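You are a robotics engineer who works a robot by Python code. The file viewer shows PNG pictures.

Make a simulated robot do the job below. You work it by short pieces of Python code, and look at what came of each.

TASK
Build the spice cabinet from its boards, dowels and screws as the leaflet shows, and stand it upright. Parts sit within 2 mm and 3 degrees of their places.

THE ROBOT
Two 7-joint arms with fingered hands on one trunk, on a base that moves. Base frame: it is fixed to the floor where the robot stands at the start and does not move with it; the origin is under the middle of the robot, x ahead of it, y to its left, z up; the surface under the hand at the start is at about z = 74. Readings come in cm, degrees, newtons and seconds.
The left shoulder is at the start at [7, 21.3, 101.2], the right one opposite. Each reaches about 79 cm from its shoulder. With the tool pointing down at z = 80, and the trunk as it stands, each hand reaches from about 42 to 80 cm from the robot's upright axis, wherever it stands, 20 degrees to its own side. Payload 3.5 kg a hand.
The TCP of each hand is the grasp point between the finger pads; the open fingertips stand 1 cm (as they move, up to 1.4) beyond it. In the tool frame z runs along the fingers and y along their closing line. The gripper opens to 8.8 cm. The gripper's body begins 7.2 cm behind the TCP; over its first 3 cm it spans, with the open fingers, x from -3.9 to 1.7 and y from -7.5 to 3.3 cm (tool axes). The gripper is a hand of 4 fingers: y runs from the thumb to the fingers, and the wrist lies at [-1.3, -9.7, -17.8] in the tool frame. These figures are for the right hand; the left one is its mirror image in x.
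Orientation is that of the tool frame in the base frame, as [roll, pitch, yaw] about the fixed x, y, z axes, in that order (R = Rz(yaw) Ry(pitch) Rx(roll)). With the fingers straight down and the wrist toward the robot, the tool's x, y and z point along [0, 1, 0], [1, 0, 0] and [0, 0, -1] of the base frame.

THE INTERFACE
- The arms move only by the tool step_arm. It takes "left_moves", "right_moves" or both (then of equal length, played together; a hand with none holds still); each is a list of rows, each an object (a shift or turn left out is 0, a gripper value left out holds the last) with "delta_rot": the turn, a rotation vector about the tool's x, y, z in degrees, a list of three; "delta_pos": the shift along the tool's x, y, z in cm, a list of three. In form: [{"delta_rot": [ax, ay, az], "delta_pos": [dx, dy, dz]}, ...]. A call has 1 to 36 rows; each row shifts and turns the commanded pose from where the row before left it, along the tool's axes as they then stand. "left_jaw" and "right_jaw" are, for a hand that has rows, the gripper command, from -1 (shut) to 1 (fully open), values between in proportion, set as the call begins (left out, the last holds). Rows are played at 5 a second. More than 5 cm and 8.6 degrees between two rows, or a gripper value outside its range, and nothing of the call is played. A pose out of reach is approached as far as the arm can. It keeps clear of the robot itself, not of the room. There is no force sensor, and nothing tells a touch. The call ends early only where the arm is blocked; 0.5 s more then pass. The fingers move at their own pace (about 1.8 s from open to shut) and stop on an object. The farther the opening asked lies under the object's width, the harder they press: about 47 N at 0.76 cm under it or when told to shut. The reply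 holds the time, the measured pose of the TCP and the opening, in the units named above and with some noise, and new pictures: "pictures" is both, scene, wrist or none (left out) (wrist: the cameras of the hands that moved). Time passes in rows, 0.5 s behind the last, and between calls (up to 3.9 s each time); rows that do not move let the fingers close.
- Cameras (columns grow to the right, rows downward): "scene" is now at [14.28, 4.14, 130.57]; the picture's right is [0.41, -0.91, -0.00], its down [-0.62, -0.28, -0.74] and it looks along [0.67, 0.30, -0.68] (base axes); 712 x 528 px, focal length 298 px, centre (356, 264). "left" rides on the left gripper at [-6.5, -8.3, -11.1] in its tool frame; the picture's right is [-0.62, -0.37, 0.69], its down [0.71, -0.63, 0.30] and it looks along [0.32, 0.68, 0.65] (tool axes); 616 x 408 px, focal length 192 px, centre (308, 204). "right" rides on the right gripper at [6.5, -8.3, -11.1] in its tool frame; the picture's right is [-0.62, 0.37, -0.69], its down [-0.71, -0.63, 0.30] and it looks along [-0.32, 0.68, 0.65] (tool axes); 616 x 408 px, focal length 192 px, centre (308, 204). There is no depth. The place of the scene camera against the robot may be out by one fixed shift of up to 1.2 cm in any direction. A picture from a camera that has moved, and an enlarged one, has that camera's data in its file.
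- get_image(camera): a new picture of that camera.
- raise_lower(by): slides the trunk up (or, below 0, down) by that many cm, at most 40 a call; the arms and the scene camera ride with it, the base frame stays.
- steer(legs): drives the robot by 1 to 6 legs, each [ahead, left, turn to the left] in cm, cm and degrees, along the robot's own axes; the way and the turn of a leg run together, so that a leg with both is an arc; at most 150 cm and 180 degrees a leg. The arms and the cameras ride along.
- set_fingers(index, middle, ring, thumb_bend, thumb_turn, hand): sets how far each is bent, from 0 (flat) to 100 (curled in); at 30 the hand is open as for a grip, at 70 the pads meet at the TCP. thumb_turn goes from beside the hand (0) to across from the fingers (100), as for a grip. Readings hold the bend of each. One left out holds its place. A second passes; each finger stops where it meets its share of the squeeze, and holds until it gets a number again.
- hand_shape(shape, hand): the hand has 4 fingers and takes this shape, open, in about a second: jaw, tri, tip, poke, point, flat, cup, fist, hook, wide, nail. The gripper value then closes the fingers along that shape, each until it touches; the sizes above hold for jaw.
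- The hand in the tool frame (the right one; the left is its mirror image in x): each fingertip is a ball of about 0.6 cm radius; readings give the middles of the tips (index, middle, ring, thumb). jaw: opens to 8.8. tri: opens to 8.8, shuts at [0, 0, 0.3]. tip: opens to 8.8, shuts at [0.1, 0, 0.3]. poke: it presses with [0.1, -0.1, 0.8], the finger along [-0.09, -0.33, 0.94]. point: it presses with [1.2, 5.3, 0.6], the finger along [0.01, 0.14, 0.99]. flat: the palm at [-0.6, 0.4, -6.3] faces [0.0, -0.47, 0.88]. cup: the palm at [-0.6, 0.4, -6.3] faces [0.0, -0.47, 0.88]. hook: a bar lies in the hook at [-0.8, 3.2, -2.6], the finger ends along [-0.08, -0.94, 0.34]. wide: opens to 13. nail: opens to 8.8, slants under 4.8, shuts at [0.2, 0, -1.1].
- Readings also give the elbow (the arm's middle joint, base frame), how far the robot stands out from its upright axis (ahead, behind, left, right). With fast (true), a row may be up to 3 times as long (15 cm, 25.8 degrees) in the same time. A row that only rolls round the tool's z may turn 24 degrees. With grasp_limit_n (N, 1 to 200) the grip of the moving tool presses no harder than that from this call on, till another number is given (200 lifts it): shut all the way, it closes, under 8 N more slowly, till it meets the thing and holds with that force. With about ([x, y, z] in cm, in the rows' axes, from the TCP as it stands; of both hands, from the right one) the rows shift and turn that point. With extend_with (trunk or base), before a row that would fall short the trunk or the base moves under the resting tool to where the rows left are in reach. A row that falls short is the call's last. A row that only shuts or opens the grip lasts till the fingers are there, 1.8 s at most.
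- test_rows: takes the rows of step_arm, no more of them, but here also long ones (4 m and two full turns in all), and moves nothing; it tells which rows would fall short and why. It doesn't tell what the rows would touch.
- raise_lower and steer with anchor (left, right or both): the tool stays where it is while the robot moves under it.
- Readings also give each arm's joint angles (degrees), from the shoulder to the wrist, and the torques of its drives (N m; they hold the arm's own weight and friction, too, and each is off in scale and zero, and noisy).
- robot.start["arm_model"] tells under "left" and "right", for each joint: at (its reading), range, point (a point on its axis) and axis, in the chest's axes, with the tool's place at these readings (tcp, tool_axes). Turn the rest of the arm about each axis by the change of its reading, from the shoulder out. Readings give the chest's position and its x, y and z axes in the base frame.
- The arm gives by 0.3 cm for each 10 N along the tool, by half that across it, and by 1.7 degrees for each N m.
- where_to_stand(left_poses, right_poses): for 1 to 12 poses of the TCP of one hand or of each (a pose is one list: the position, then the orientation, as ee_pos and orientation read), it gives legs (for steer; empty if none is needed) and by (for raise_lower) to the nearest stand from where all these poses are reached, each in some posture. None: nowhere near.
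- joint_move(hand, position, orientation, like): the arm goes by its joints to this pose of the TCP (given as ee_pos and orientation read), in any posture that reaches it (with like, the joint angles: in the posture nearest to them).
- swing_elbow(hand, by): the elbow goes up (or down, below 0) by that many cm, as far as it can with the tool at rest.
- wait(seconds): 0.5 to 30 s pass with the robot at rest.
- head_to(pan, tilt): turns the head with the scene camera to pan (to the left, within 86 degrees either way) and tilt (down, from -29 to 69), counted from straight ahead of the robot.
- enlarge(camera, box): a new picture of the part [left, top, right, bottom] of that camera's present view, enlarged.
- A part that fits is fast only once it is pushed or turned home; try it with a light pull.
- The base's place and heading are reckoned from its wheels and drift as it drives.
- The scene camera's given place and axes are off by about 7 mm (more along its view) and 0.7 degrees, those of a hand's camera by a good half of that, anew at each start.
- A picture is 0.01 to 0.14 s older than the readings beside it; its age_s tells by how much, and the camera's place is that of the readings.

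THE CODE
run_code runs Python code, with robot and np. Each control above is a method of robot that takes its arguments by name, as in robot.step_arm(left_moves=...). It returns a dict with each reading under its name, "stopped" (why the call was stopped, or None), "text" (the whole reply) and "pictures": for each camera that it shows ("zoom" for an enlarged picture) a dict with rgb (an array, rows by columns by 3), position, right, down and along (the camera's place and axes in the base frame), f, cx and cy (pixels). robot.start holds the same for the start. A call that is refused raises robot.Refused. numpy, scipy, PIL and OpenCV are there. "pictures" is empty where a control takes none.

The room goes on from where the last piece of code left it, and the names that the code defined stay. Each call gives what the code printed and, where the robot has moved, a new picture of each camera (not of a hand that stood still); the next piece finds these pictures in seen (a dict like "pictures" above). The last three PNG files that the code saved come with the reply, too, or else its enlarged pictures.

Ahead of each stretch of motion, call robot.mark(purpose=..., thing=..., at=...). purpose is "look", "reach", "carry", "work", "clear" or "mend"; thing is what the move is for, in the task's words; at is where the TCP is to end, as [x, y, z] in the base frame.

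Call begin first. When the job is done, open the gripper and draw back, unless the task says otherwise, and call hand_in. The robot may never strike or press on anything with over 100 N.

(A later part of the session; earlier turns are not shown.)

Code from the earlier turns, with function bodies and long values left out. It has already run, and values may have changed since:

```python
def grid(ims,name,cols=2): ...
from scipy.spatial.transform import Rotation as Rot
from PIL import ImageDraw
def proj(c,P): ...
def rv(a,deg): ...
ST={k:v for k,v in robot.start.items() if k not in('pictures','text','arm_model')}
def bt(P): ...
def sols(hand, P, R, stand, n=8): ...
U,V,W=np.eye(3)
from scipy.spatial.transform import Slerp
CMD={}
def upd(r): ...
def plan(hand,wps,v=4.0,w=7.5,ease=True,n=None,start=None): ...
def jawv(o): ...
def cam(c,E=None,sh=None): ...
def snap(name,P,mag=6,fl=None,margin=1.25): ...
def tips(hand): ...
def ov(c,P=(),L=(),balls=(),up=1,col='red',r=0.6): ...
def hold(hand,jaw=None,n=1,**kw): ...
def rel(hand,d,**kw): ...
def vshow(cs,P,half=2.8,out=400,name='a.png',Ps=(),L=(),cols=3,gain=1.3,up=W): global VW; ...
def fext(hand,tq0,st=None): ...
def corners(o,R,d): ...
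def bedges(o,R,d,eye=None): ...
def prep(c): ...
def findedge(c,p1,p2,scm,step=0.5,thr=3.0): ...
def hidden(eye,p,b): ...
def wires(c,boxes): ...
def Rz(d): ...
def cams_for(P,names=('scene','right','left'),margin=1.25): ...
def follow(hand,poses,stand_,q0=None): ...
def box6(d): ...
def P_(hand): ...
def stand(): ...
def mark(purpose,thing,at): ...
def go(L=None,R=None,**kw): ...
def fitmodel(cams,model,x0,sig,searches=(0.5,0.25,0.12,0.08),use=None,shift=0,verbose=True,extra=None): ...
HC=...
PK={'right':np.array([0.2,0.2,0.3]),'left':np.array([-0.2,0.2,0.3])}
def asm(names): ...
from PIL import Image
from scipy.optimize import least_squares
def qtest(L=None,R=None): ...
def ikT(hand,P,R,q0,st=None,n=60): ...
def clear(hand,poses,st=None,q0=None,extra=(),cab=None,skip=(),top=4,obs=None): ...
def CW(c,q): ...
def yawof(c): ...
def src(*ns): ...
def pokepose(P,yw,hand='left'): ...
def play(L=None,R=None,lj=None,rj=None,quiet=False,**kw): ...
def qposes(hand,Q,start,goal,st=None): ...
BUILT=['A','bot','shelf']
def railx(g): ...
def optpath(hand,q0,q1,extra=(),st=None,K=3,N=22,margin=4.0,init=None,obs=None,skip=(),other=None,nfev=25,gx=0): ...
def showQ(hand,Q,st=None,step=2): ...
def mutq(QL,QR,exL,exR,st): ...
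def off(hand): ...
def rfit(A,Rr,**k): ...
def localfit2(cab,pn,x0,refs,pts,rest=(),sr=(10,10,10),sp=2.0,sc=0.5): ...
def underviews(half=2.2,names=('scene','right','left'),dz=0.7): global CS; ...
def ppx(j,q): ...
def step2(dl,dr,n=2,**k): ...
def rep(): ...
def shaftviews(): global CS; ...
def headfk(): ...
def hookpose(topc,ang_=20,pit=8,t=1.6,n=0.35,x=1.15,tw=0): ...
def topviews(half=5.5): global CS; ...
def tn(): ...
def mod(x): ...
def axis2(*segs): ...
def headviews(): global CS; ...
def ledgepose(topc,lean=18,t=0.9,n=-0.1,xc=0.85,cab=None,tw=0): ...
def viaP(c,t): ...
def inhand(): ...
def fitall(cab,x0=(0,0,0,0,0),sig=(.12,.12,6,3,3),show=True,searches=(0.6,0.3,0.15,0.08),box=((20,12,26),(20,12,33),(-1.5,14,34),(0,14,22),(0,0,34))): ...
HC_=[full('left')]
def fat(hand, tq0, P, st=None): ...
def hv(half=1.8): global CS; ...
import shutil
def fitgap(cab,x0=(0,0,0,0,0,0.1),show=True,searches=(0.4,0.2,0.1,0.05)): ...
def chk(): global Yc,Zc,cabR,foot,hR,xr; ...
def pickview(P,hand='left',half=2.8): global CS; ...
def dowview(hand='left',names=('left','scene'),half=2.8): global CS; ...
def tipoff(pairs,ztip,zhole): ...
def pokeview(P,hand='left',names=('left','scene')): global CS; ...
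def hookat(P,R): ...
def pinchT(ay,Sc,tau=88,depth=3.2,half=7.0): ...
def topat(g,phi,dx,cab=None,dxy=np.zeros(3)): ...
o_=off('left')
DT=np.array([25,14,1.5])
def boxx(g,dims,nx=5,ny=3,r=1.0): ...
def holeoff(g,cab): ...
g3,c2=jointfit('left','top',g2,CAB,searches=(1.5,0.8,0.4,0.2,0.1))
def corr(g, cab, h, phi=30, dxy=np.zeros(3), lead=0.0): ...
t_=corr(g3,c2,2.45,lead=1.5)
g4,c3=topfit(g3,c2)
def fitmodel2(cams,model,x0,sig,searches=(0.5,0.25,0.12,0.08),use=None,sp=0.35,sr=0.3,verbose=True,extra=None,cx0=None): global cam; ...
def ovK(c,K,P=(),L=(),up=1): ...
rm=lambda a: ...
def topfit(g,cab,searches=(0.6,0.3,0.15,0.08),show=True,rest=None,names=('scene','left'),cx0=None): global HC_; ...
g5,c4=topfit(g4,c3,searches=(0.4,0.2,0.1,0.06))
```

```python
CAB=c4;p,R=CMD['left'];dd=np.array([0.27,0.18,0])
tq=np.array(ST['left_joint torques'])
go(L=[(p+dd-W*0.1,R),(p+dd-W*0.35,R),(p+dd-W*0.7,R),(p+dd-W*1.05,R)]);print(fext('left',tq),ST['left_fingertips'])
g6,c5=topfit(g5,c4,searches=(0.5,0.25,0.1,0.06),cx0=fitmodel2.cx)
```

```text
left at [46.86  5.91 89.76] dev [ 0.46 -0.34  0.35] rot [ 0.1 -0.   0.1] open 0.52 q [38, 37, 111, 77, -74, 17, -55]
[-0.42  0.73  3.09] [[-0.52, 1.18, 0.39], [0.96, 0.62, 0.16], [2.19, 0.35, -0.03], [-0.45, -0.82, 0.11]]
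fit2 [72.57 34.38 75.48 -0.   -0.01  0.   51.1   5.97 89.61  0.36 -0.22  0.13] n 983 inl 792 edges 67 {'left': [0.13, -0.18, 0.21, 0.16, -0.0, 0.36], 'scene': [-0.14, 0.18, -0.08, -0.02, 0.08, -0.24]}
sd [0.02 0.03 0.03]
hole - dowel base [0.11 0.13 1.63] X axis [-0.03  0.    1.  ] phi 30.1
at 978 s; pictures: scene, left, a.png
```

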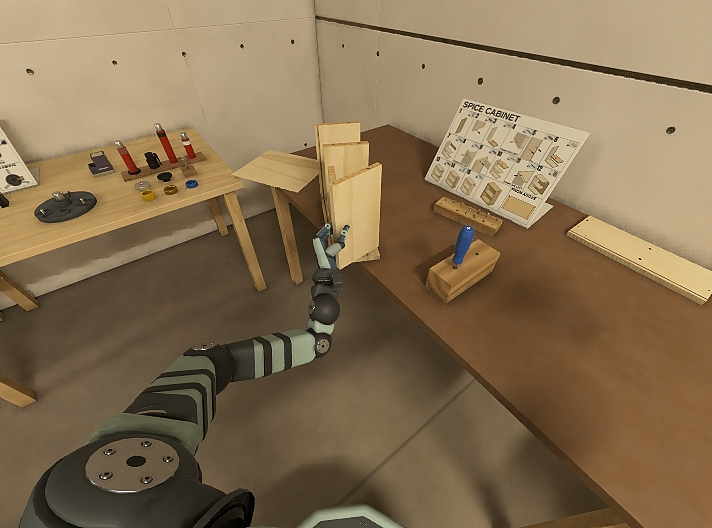

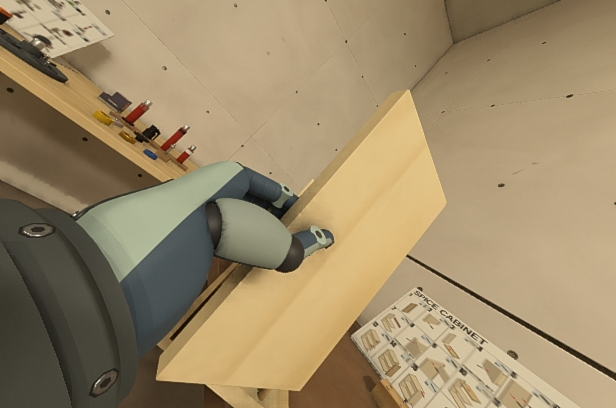

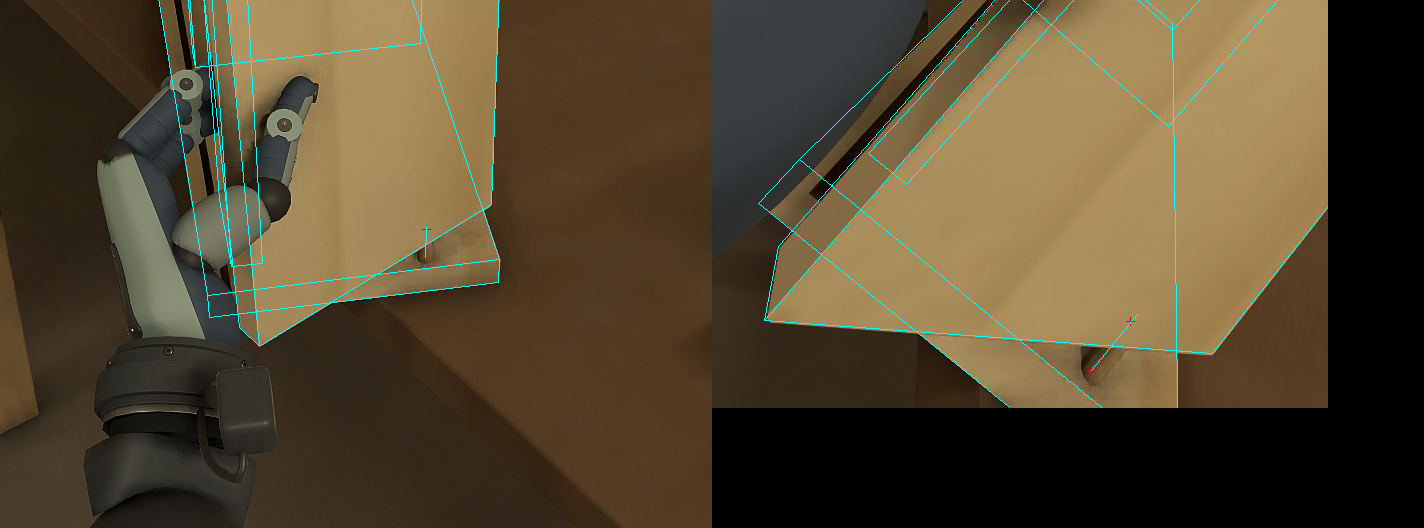

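```python
p,R=CMD['left'];dd=np.array([0.35,0.03,0])
go(L=[(p+dd*0.5-W*0.3,R),(p+dd*0.8-W*0.65,R),(p+dd-W*1.0,R)]);print(fext('left',tq),ST['left_fingertips'])
g7,c6=topfit(g6,c5,searches=(0.5,0.25,0.1,0.06),cx0=fitmodel2.cx)
```

```text
left at [47.07  5.97 89.35] dev [ 0.33 -0.31  0.94] rot [ 0.5 -0.4  0.1] open 0.52 q [38, 36, 111, 74, -74, 16, -54]
[-3.76 -0.07 12.15] [[-0.52, 1.18, 0.39], [0.96, 0.62, 0.16], [2.19, 0.35, -0.03], [-0.62, -0.82, 0.04]]
fit2 [72.58 34.34 75.47  0.   -0.01  0.05 51.22  5.91 89.25 -0.49  0.91 -0.16] n 976 inl 770 edges 69 {'left': [0.1, -0.1, 0.19, 0.12, -0.05, 0.29], 'scene': [-0.09, 0.12, -0.08, -0.04, 0.1, -0.21]}
sd [0.02 0.02 0.02]
hole - dowel base [0.08 0.12 1.25] X axis [-0.01  0.    1.  ] phi 29.8
at 979 s; pictures: scene, left, a.png
```

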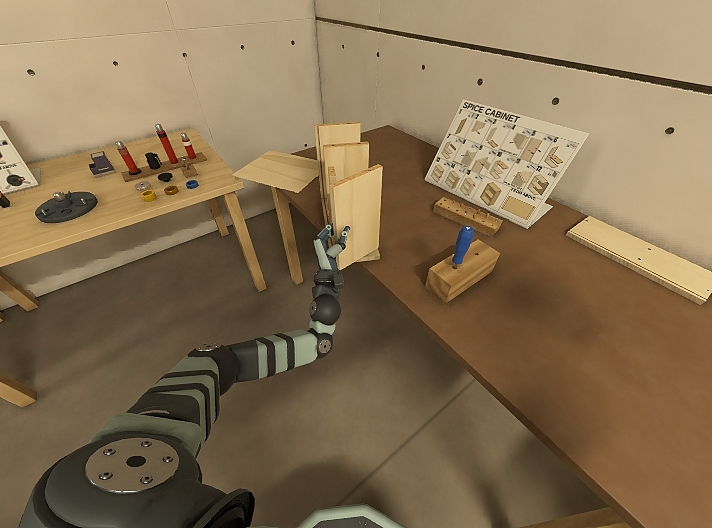

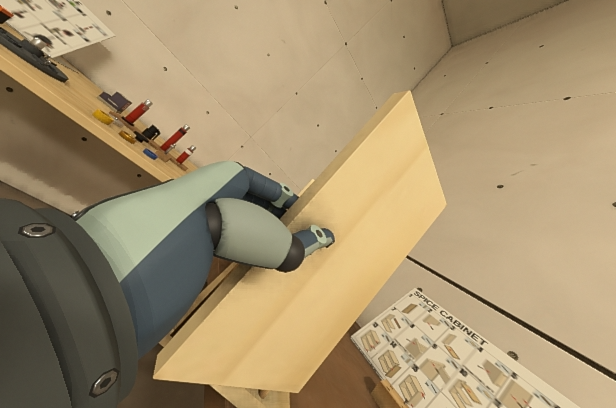

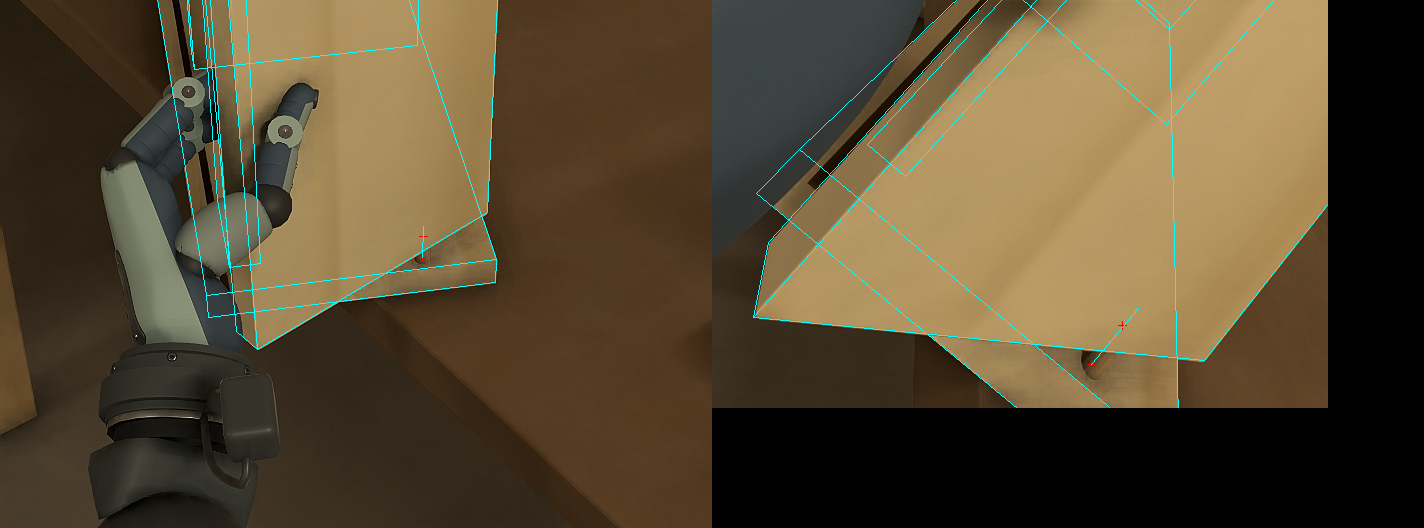

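```python
p,R=CMD['left'];dd=np.array([0.15,0.0,0])
go(L=[(p+dd*0.5-W*0.3,R),(p+dd*0.8-W*0.6,R),(p+dd-W*0.85,R)]);print(fext('left',tq),ST['left_fingertips'])
g8,c7=topfit(g7,c6,searches=(0.5,0.25,0.1,0.06),cx0=fitmodel2.cx)
```

```text
left at [47.16  5.93 88.77] dev [ 0.27 -0.35  1.21] rot [ 0.6 -1.   0.1] open 0.45 q [38, 35, 111, 72, -74, 15, -52]
[-5.65 -0.54 20.13] [[-0.65, 1.22, 0.4], [1.11, 0.68, 0.23], [2.18, 0.2, 0.03], [-0.69, -0.77, 0.13]]
fit2 [72.49 34.39 75.47  0.   -0.02  0.03 51.14  5.91 88.88  0.07  0.7  -0.03] n 988 inl 776 edges 70 {'left': [0.13, -0.11, 0.2, 0.05, 0.05, 0.2], 'scene': [-0.1, 0.09, -0.12, -0.01, 0.08, -0.14]}
sd [0.02 0.02 0.02]
hole - dowel base [0.06 0.11 0.89] X axis [-0.01 -0.    1.  ] phi 29.8
at 980 s; pictures: scene, left, a.png
```

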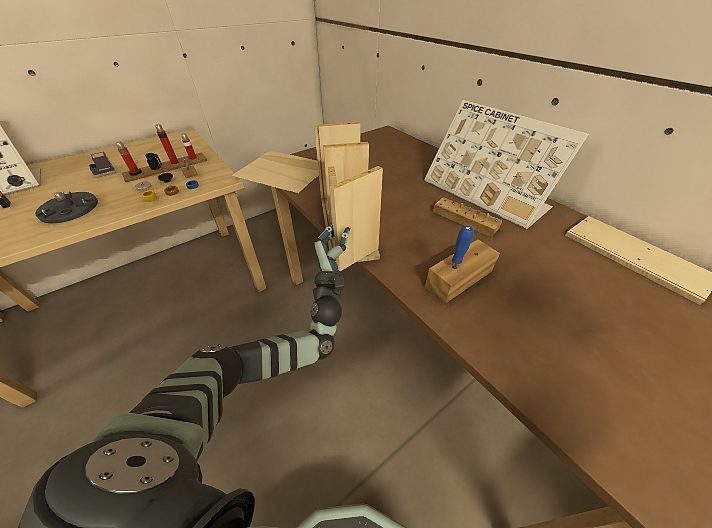

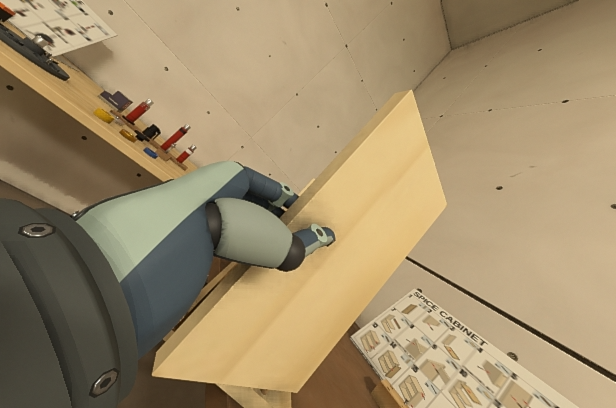

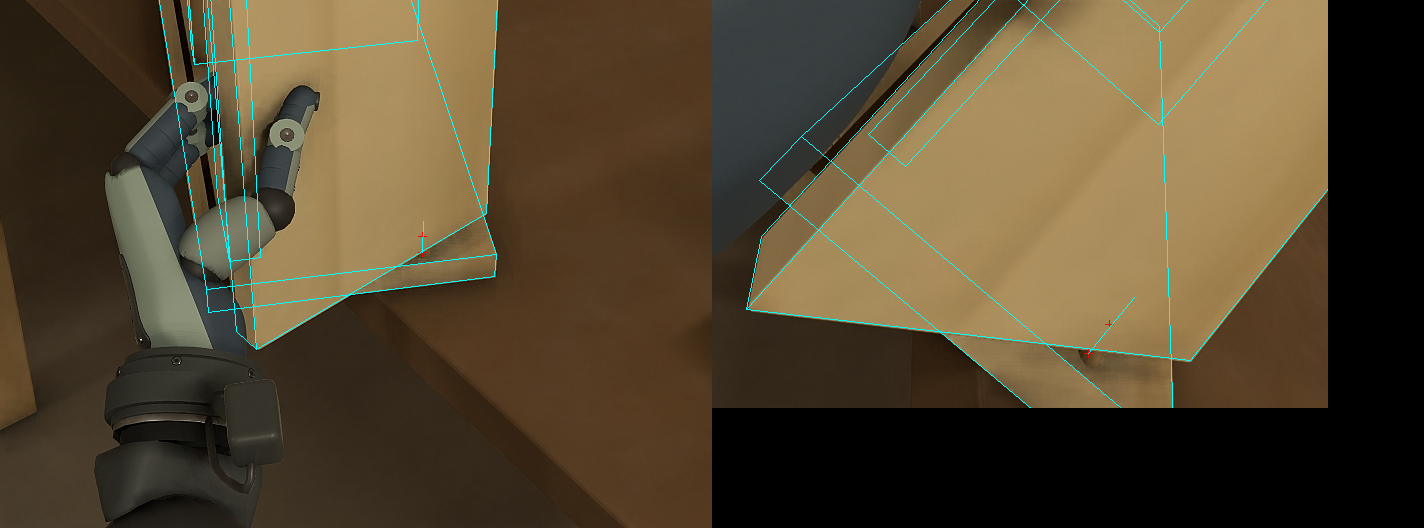

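```python
CAB=c7
p,R=CMD['left'];go(L=[(p+W*0.5-U*0.1,R),(p+W*1.0-U*0.2,R)]);print(fext('left',tq))
hold('left',jawv(3.0),n=3);print(ST['left_fingertips'])
def topstate(cab,phi,gap,searches=(0.8,0.4,0.2,0.1,0.06),names=('scene','left'),show=True,sigt=1.5):
    global HC_
    ma_=asm(BUILT);ma_.R0=cab[1]
    def model(x):
        o,R=x[:3],rm(x[3:6])@cab[1];Q=R@rm([x[6],0,0])@rm([0,x[8],x[9]]);D=o+R@np.array([x[7],3.48,33.25])
        return ma_(x[:6])+[(D-Q@np.array([0,3.48,0.75]),Q,DT)]
    x0=np.r_[cab[0],0,0,0,phi,gap,0,0];bc=corners(*model(x0)[-1]);low=np.vstack([bc[:4],CW(cab,[(-1.5,14,34),(-1.5,0,34),(0,0,28),(4,0,34)])]);allp=np.vstack([corners(*b) for b in model(x0)])
    HC_=cams_for(low,('scene',),margin=1.2)+cams_for(allp,('scene',),margin=1.1)+cams_for(bc,[n for n in names if n!='scene'],margin=1.1)+cams_for(np.vstack([bc[4:],CW(cab,[(25,12.68,27.4)])]),('scene',),margin=1.2)
    x=fitmodel2(HC_,model,x0,np.r_[1,1,0.1,0.15,0.15,2,5,0.5,sigt,sigt],searches)
    if show: grid([ovK(c,K,L=wires(c,model(x))) for c,K in list(zip(HC_,fitmodel2.K))],'a.png',2)
    c=(x[:3],rm(x[3:6])@cab[1]);print('yaw %.2f phi %.2f gap %.2f tilt'%(yawof(c),x[6],x[7]),x[8:10],'sd',np.sqrt(np.diag(fitmodel2.C))[6:]);return c,x[6:]
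c8,xt=topstate(CAB,30,1.0)
```

```text
left at [47.21  5.93 88.92] dev [ 0.51 -0.35  0.36] rot [ 0.3 -0.4 -0.2] open 0.45 q [38, 36, 111, 74, -74, 16, -54]
[-0.88  0.25  7.24]
left at [47.22  5.88 88.66] dev [ 0.52 -0.41  0.1 ] rot [-0.   0.   0.1] open 3.07 q [38, 36, 110, 74, -74, 17, -54]
[[-0.48, 2.13, 0.27], [1.01, 2.1, 0.26], [2.32, 2.24, 0.01], [0.06, -2.26, 0.25]]
fit2 [72.6  34.44 75.45 -0.02  0.   -0.05 30.14  0.98 -0.14  0.2 ] n 1307 inl 975 edges 85 {'left': [-0.01, -0.23, 0.13, 0.4, -0.19, 0.22], 'scene': [-0.0, 0.22, 0.01, -0.1, 0.12, -0.15]}
yaw -26.10 phi 30.14 gap 0.98 tilt [-0.14  0.2 ] sd [0.07 0.01 0.05 0.04]
at 984 s; pictures: scene, left, a.png
```

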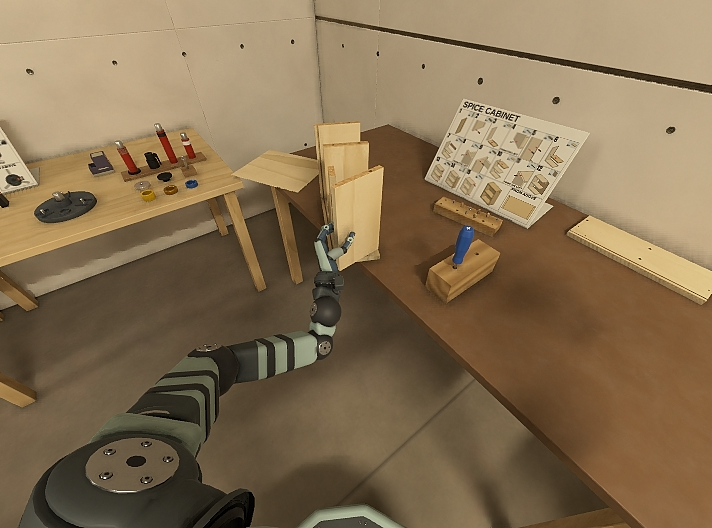

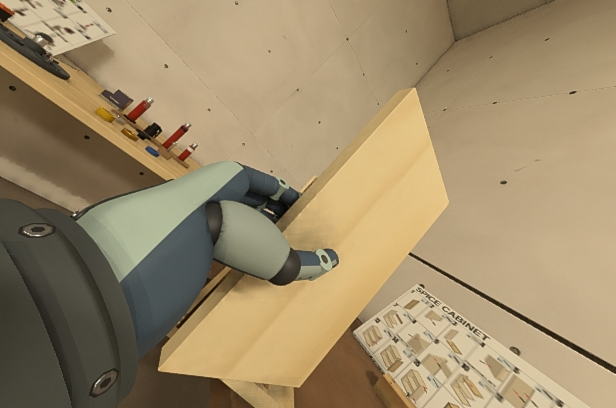

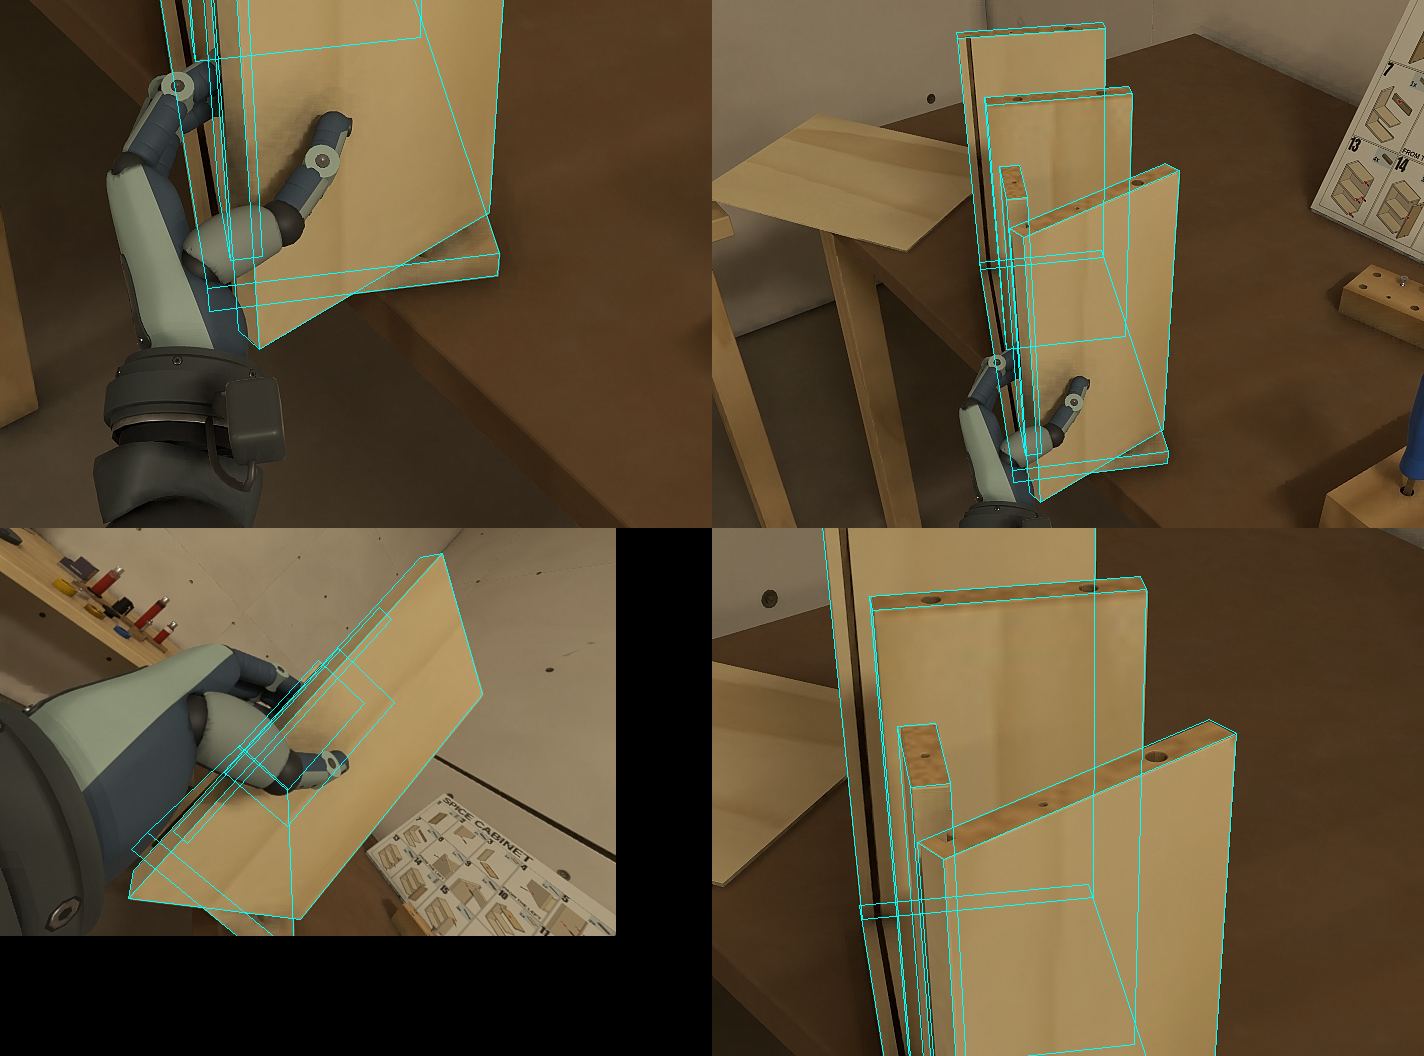

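```python
CAB=c8;D=CW(CAB,HC['A_dT']);Yc=CAB[1][:,1];Zc=CAB[1][:,2]
FD=np.array([0.09,-0.33,0.94]);p,R=CMD['left']
Rpush=Rz(17)@rv(V,10)@R;print('finger',(Rpush@FD).round(2))
def pushp(phi,s=8.8,z=87): P=D+Rz(phi)@(Yc*s+Zc*1.3);P[2]=z;return (P-Rpush@PK['left']-o_,Rpush)
o_=off('left')*[1,1,0]
bd=Rz(30)@Yc
L1=plan('left',[(p+bd*5.5,R)],v=2.0)
L2=plan('left',[(pushp(44,s=12.5)[0],Rpush),pushp(37)]+[pushp(a) for a in (30,22,14,8,3)],start=L1[-1],v=1.5)
def topbox(phi,gap,cab=None):
    cab=cab or CAB;Q=cab[1]@rm([phi,0,0]);return (CW(cab,[gap,3.48,33.25])-Q@np.array([0,3.48,0.75]),Q,DT)
clear('left',L1+L2);print(len(L2),qtest(L1+L2))
```

```text
finger [ 0.98  0.2  -0.06]
left ikerr 0.0 [(1.9, 'rail', 'tcp', 16), (6.6, 'A', 'hand', 16), (11.9, 'table', 'hand', 11), (17.7, 'shelf', 'tcp', 16)] q [36, 30, 118, 72, -78, 24, -74]
12 (True, 'every row is in reach ')
at 984 s; pictures: scene
```

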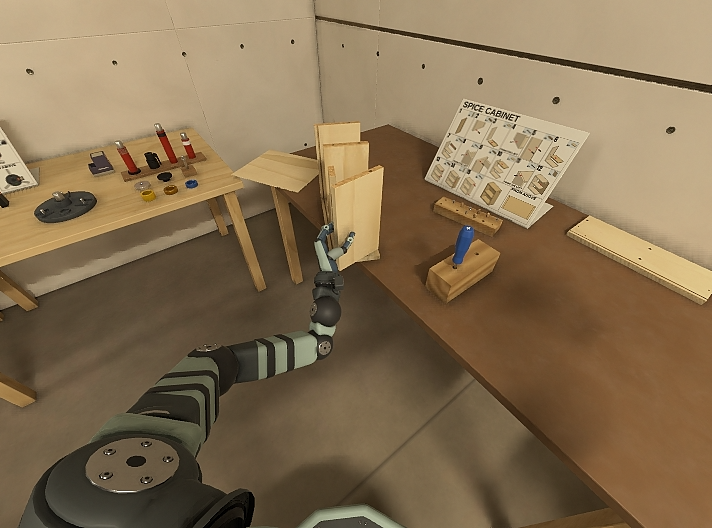

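```python
mark('work','top board',pushp(3)[0])
go(L=L1);upd(robot.hand_shape(shape='poke',hand='left'))
go(L=L2);print(tips('left')[0],fext('left',tq))
c8,xt=topstate(CAB,4,1.0,searches=(1.0,0.5,0.25,0.1,0.06))
```

```text
left at [41.89  5.61 88.7 ] dev [ 0.68 -0.3   0.12] rot [-0.1  0.2 -0.1] open 3.07 q [27, 43, 120, 88, -74, 13, -59]
left at [46.05  8.34 86.89] dev [ 0.5  -0.2   0.19] rot [0.2 0.1 0.1] open 0.02 q [30, 25, 133, 76, -72, 15, -81]
[46.26  8.37 87.14] [-0.54  3.32  3.44]
fit2 [72.56 34.51 75.46 -0.02  0.08  0.31  4.36  0.98 -0.35  0.76] n 929 inl 783 edges 62 {'left': [-0.21, -0.09, 0.13, 0.09, -0.42, -0.13], 'scene': [0.22, 0.08, -0.15, -0.05, 0.02, 0.04]}
yaw -25.79 phi 4.36 gap 0.98 tilt [-0.35  0.76] sd [0.18 0.02 0.11 0.04]
at 989 s; pictures: scene, left, a.png
```

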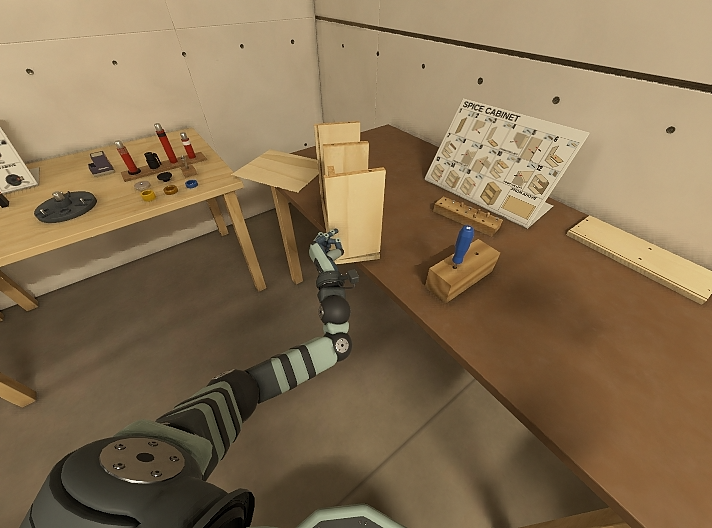

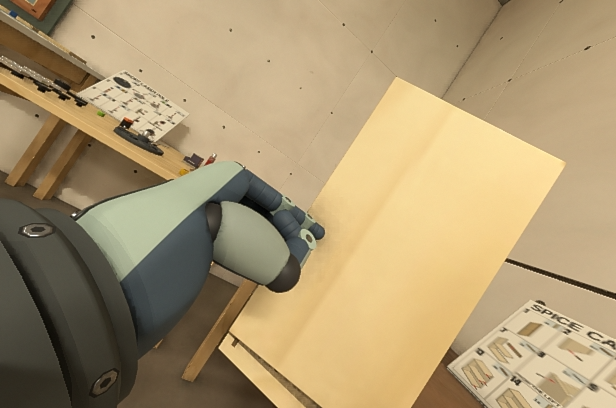

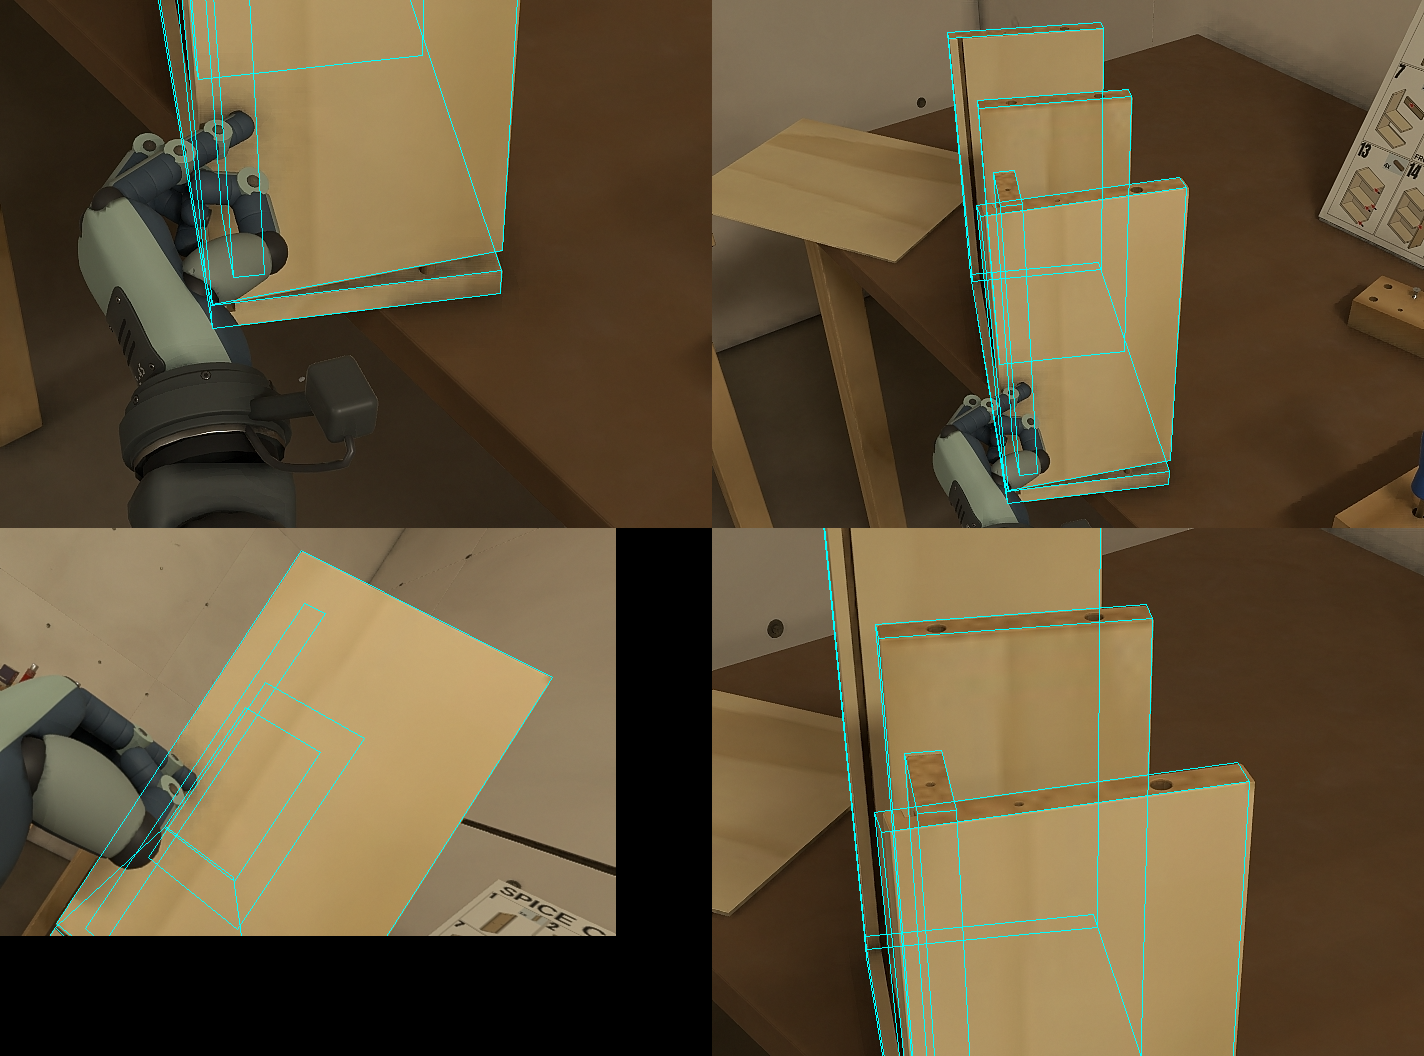

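```python
CAB=c8;rel('left',-Zc*0.6,n=3,quiet=True)
c8,xt=topstate(CAB,0.5,1.0,searches=(0.4,0.2,0.1,0.06),sigt=0.3)
shutil.copy('a.png','b.png')
P=CW(c8,(0.3,9,34));CS=[snap(n,CW(c8,[(2,14,34),(-1.5,14,34),(2,4,34),(-1.5,4,34)])) for n in ('scene','left')];vshow(CS,P,half=6.5,out=700)
```

```text
fit2 [72.62 34.38 75.44  0.04 -0.04 -0.13 -0.28  0.95  0.04  0.19] n 926 inl 811 edges 64 {'left': [-0.05, -0.08, 0.15, 0.12, 0.02, 0.14], 'scene': [0.04, 0.09, 0.0, -0.13, 0.05, -0.11]}
yaw -25.92 phi -0.28 gap 0.95 tilt [0.04 0.19] sd [0.18 0.02 0.09 0.03]
at 990 s; pictures: scene, left, b.png, a.png
```

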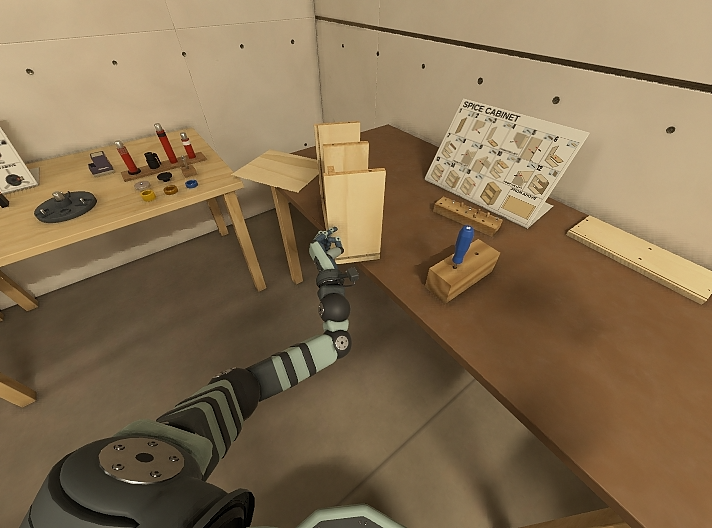

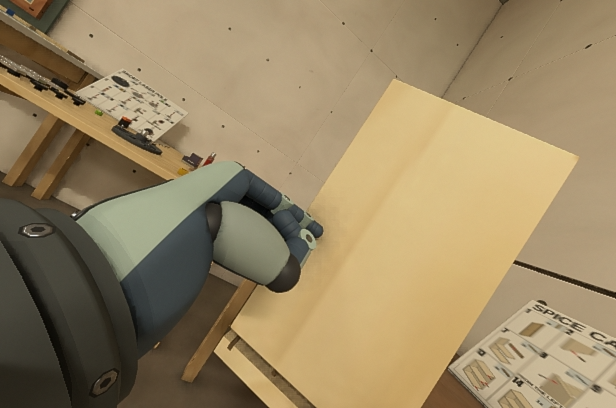

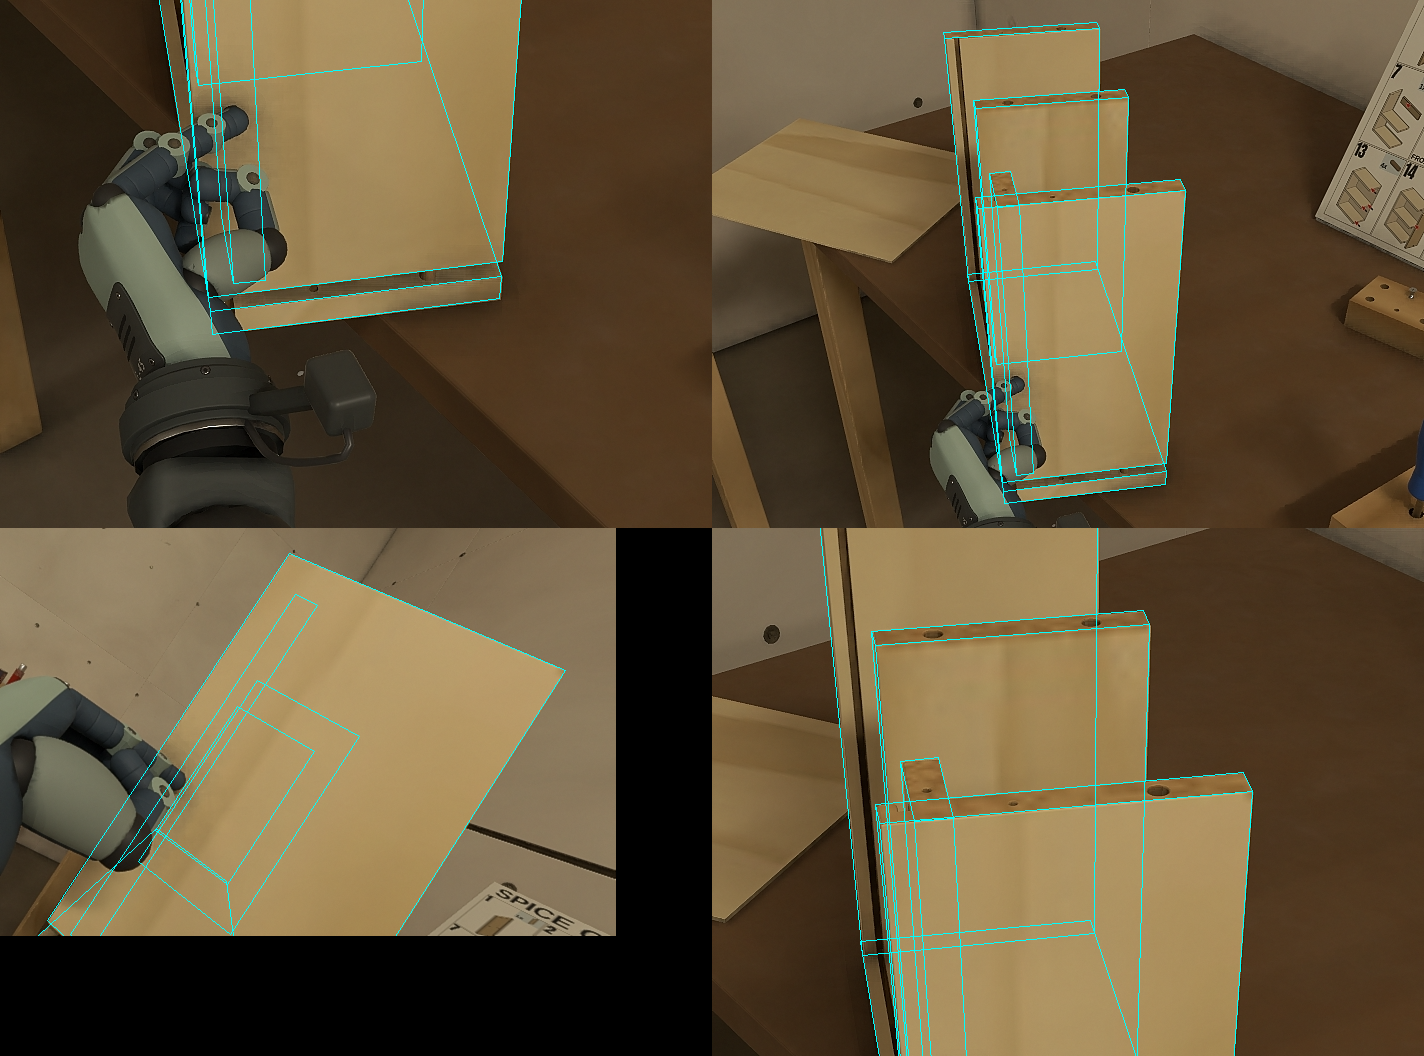

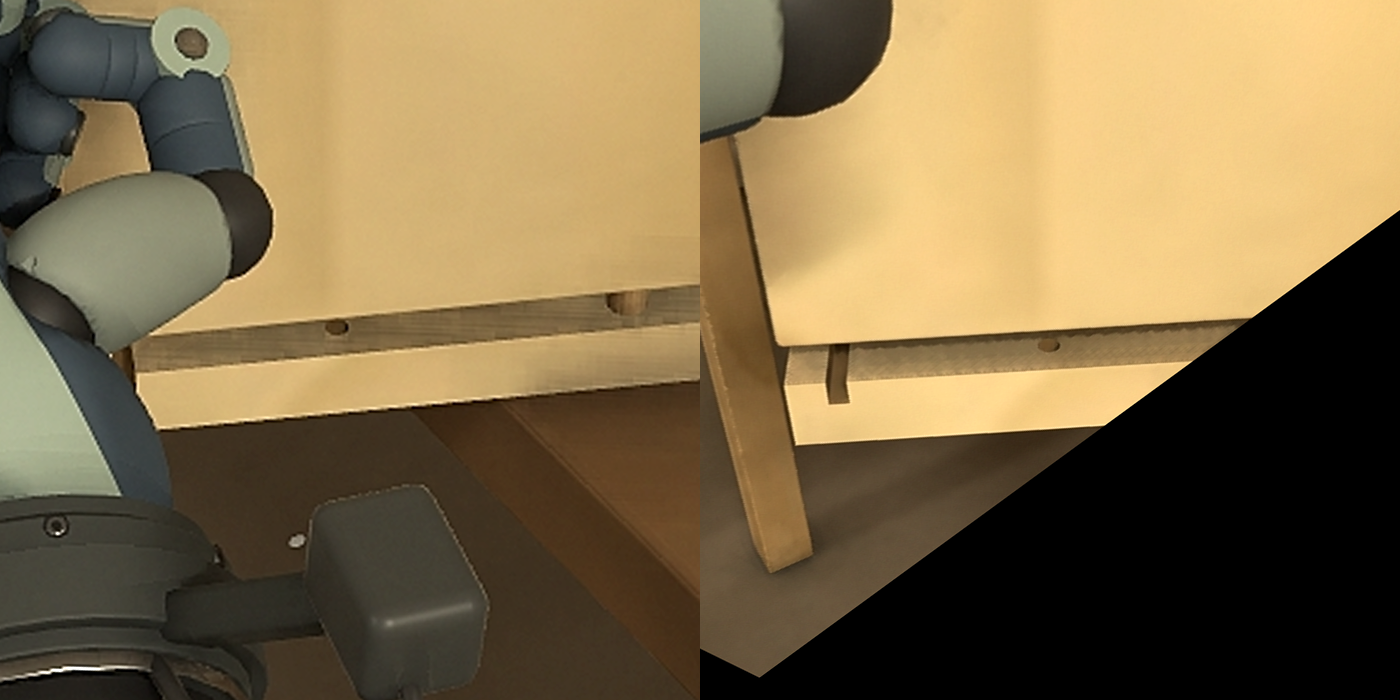

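```python
CAB=c8;st=stand();Yc=CAB[1][:,1];Zc=CAB[1][:,2]
Pq=CW(CAB,(25.95,2.3,33.25));Pq[2]=75.58+25.95
obs={'top':topbox(0,1.0)}
for yw in (10,25,40,55):
    print(yw,[(a[0],a[1].astype(int).tolist()) for a in sols('left',*pokepose(Pq,yw),st,n=6)[:3]])
```

```text
10 [(45, [125, 32, 43, 57, 18, -27, -54]), (43, [115, 35, 73, 51, 41, -20, -76]), (40, [130, 25, 17, 58, -8, -28, -31])]
25 [(40, [130, 30, 39, 66, 25, -12, -40]), (31, [109, 37, 89, 59, 53, 6, -71]), (24, [134, 1, -25, 65, -32, -9, 13])]
40 [(39, [125, 29, 55, 66, 45, 4, -37]), (18, [137, -5, -18, 72, -12, -9, 19])]
55 [(19, [116, 24, 76, 57, 65, 23, -35]), (15, [137, -8, -9, 71, 9, -14, 25])]
at 990 s; pictures: none, as the robot has not moved
```

```python
p,R=CMD['left'];p1=(p+Zc*3+Yc*1,R);q0,_=ikT('left',*p1,ST['left_joint angles'])
pre=pokepose(Pq+W*3.0,25);q1,_=ikT('left',*pre,[125,33,50,64,30,-8,-50])
Q=optpath('left',q0,q1,obs=obs,margin=5);showQ('left',Q,step=3)
wl=[p1]+qposes('left',Q,p1,pre)+[pokepose(Pq+W*0.8,25)];Lw=plan('left',wl)
clear('left',Lw,obs=obs);print(len(Lw),qtest(Lw))
```

```text
cost 11.0 [[36, 36, 124, 100, -52, 28, -97], [62, 38, 119, 94, -11, 41, -84], [103, 37, 93, 73, 32, 22, -56]]
[44.  7. 87.] x [-0.04  0.36 -0.93] z [0.87 0.46 0.15] el [  8. -12.  82.] [30, 31, 123, 81, -80, 21, -81]
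[49.  1. 90.] x [-0.14  0.46 -0.88] z [ 0.97  0.26 -0.01] el [  8. -10.  83.] [31, 34, 124, 93, -65, 23, -93]
[54. -4. 94.] x [-0.18  0.59 -0.79] z [ 0.98  0.07 -0.17] el [ 9. -8. 86.] [38, 37, 124, 101, -47, 30, -98]
[59. -6. 97.] x [-0.24  0.69 -0.68] z [ 0.94 -0.02 -0.35] el [12. -6. 90.] [52, 38, 122, 98, -24, 39, -91]
[ 63.  -6. 102.] x [-0.29  0.8  -0.52] z [ 0.85 -0.02 -0.52] el [15. -4. 99.] [74, 38, 113, 88, 3, 39, -75]
[ 64.  -2. 106.] x [-0.36  0.86 -0.36] z [ 0.71  0.   -0.7 ] el [ 16.  -4. 108.] [98, 37, 97, 76, 28, 26, -59]
[ 60.   2. 107.] x [-0.42  0.88 -0.24] z [ 0.53  0.03 -0.85] el [ 15.  -6. 115.] [116, 35, 77, 67, 38, 9, -51]
[ 56.   6. 105.] x [-0.41  0.91 -0.09] z [ 0.34  0.06 -0.94] el [ 14.  -7. 119.] [127, 32, 54, 61, 38, -11, -51]
left ikerr 0.0 [(0.6, 'top', 'tcp', 16), (3.7, 'rail', 'tcp', 0), (7.5, 'blue', 'tcp', 7), (7.7, 'A', 'hand', 0)] q [118, 36, 71, 62, 45, -2, -61]
17 (True, 'every row is in reach ')
at 990 s; pictures: scene
```

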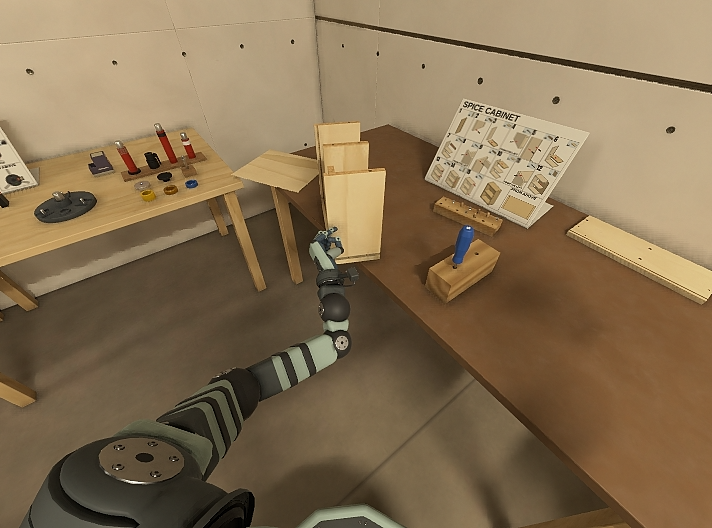

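```python
sl=Slerp([0,1],Rot.from_matrix([R,pre[1]]))
wl=[p1,(np.array([47.5,2.5,97]),sl(0.45).as_matrix()),(np.array([52,3,104]),sl(0.85).as_matrix()),pokepose(Pq+W*2.5,25),pokepose(Pq+W*0.8,25)];Lw=plan('left',wl)
clear('left',Lw[:-3],obs=obs);print(follow('left',Lw,st,np.array(ST['left_joint angles'],float)));print(len(Lw),qtest(Lw))
```

```text
left ikerr 0.0 [(1.8, 'top', 'tcp', 0), (3.7, 'rail', 'tcp', 0), (7.7, 'A', 'hand', 0), (13.2, 'table', 'hand', 0)] q [115, 49, 82, 84, 45, 15, -52]
(np.float64(5.4), array([ 31.,  31., 123.,  78., -79.,  21., -79.]), array([120.,  36.,  68.,  62.,  44.,  -4., -59.]), array([  9., -11.,  82.]), array([ 14.,  -6., 116.]))
17 (True, 'every row is in reach ')
at 990 s; pictures: scene
```

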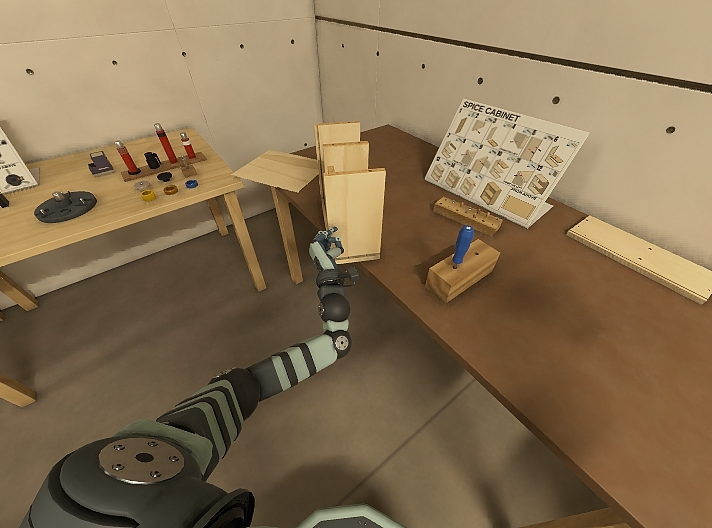

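```python
mark('work','top board',pokepose(Pq-W*0.95,25)[0])
go(L=Lw);print(Pq);pokeview(Pq)
```

```text
left at [ 56.48   5.46 103.19] dev [ 0.72 -0.12  0.06] rot [0.1 0.4 0.3] open 0.02 q [100, 35, 115, 55, 63, 19, -83]
[ 56.12   5.5  101.53]
tip [[ 56.6    5.23 102.89]]
at 994 s; pictures: scene, left, a.png
```

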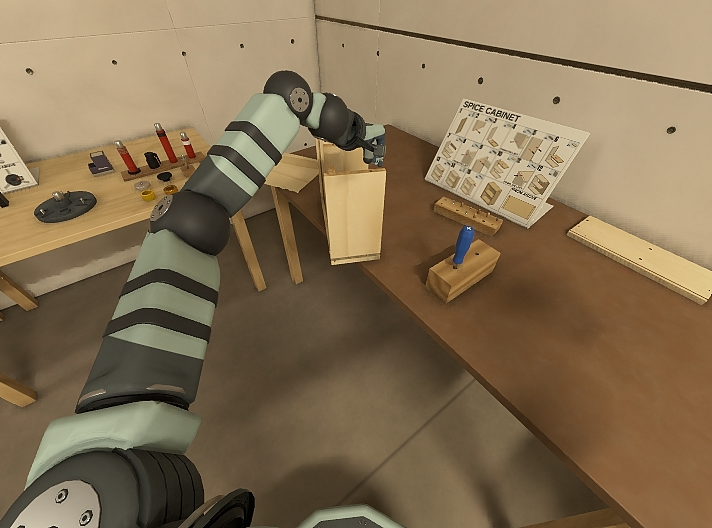

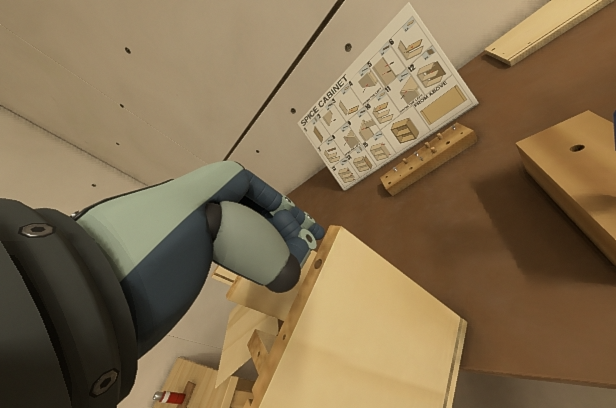

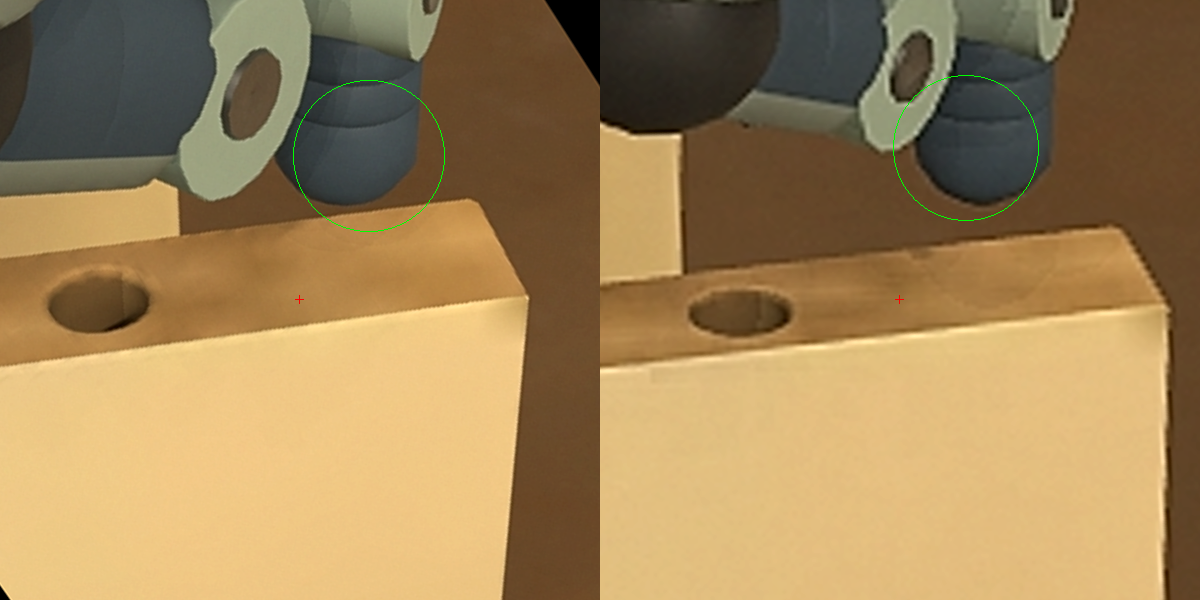

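```python
p,R=CMD['left'];dd=Yc*0.85-Zc*0.15
play(L=[(p+dd*0.7-W*0.2,R),(p+dd-W*0.5,R)],quiet=True);tq=np.array(ST['left_joint torques'])
rel('left',-W*0.75,n=2,quiet=True);print(fext('left',tq));pokeview(Pq)
```

```text
[-1.53 -1.01  3.08]
tip [[ 55.74   5.61 101.8 ]]
at 996 s; pictures: scene, left, a.png
```

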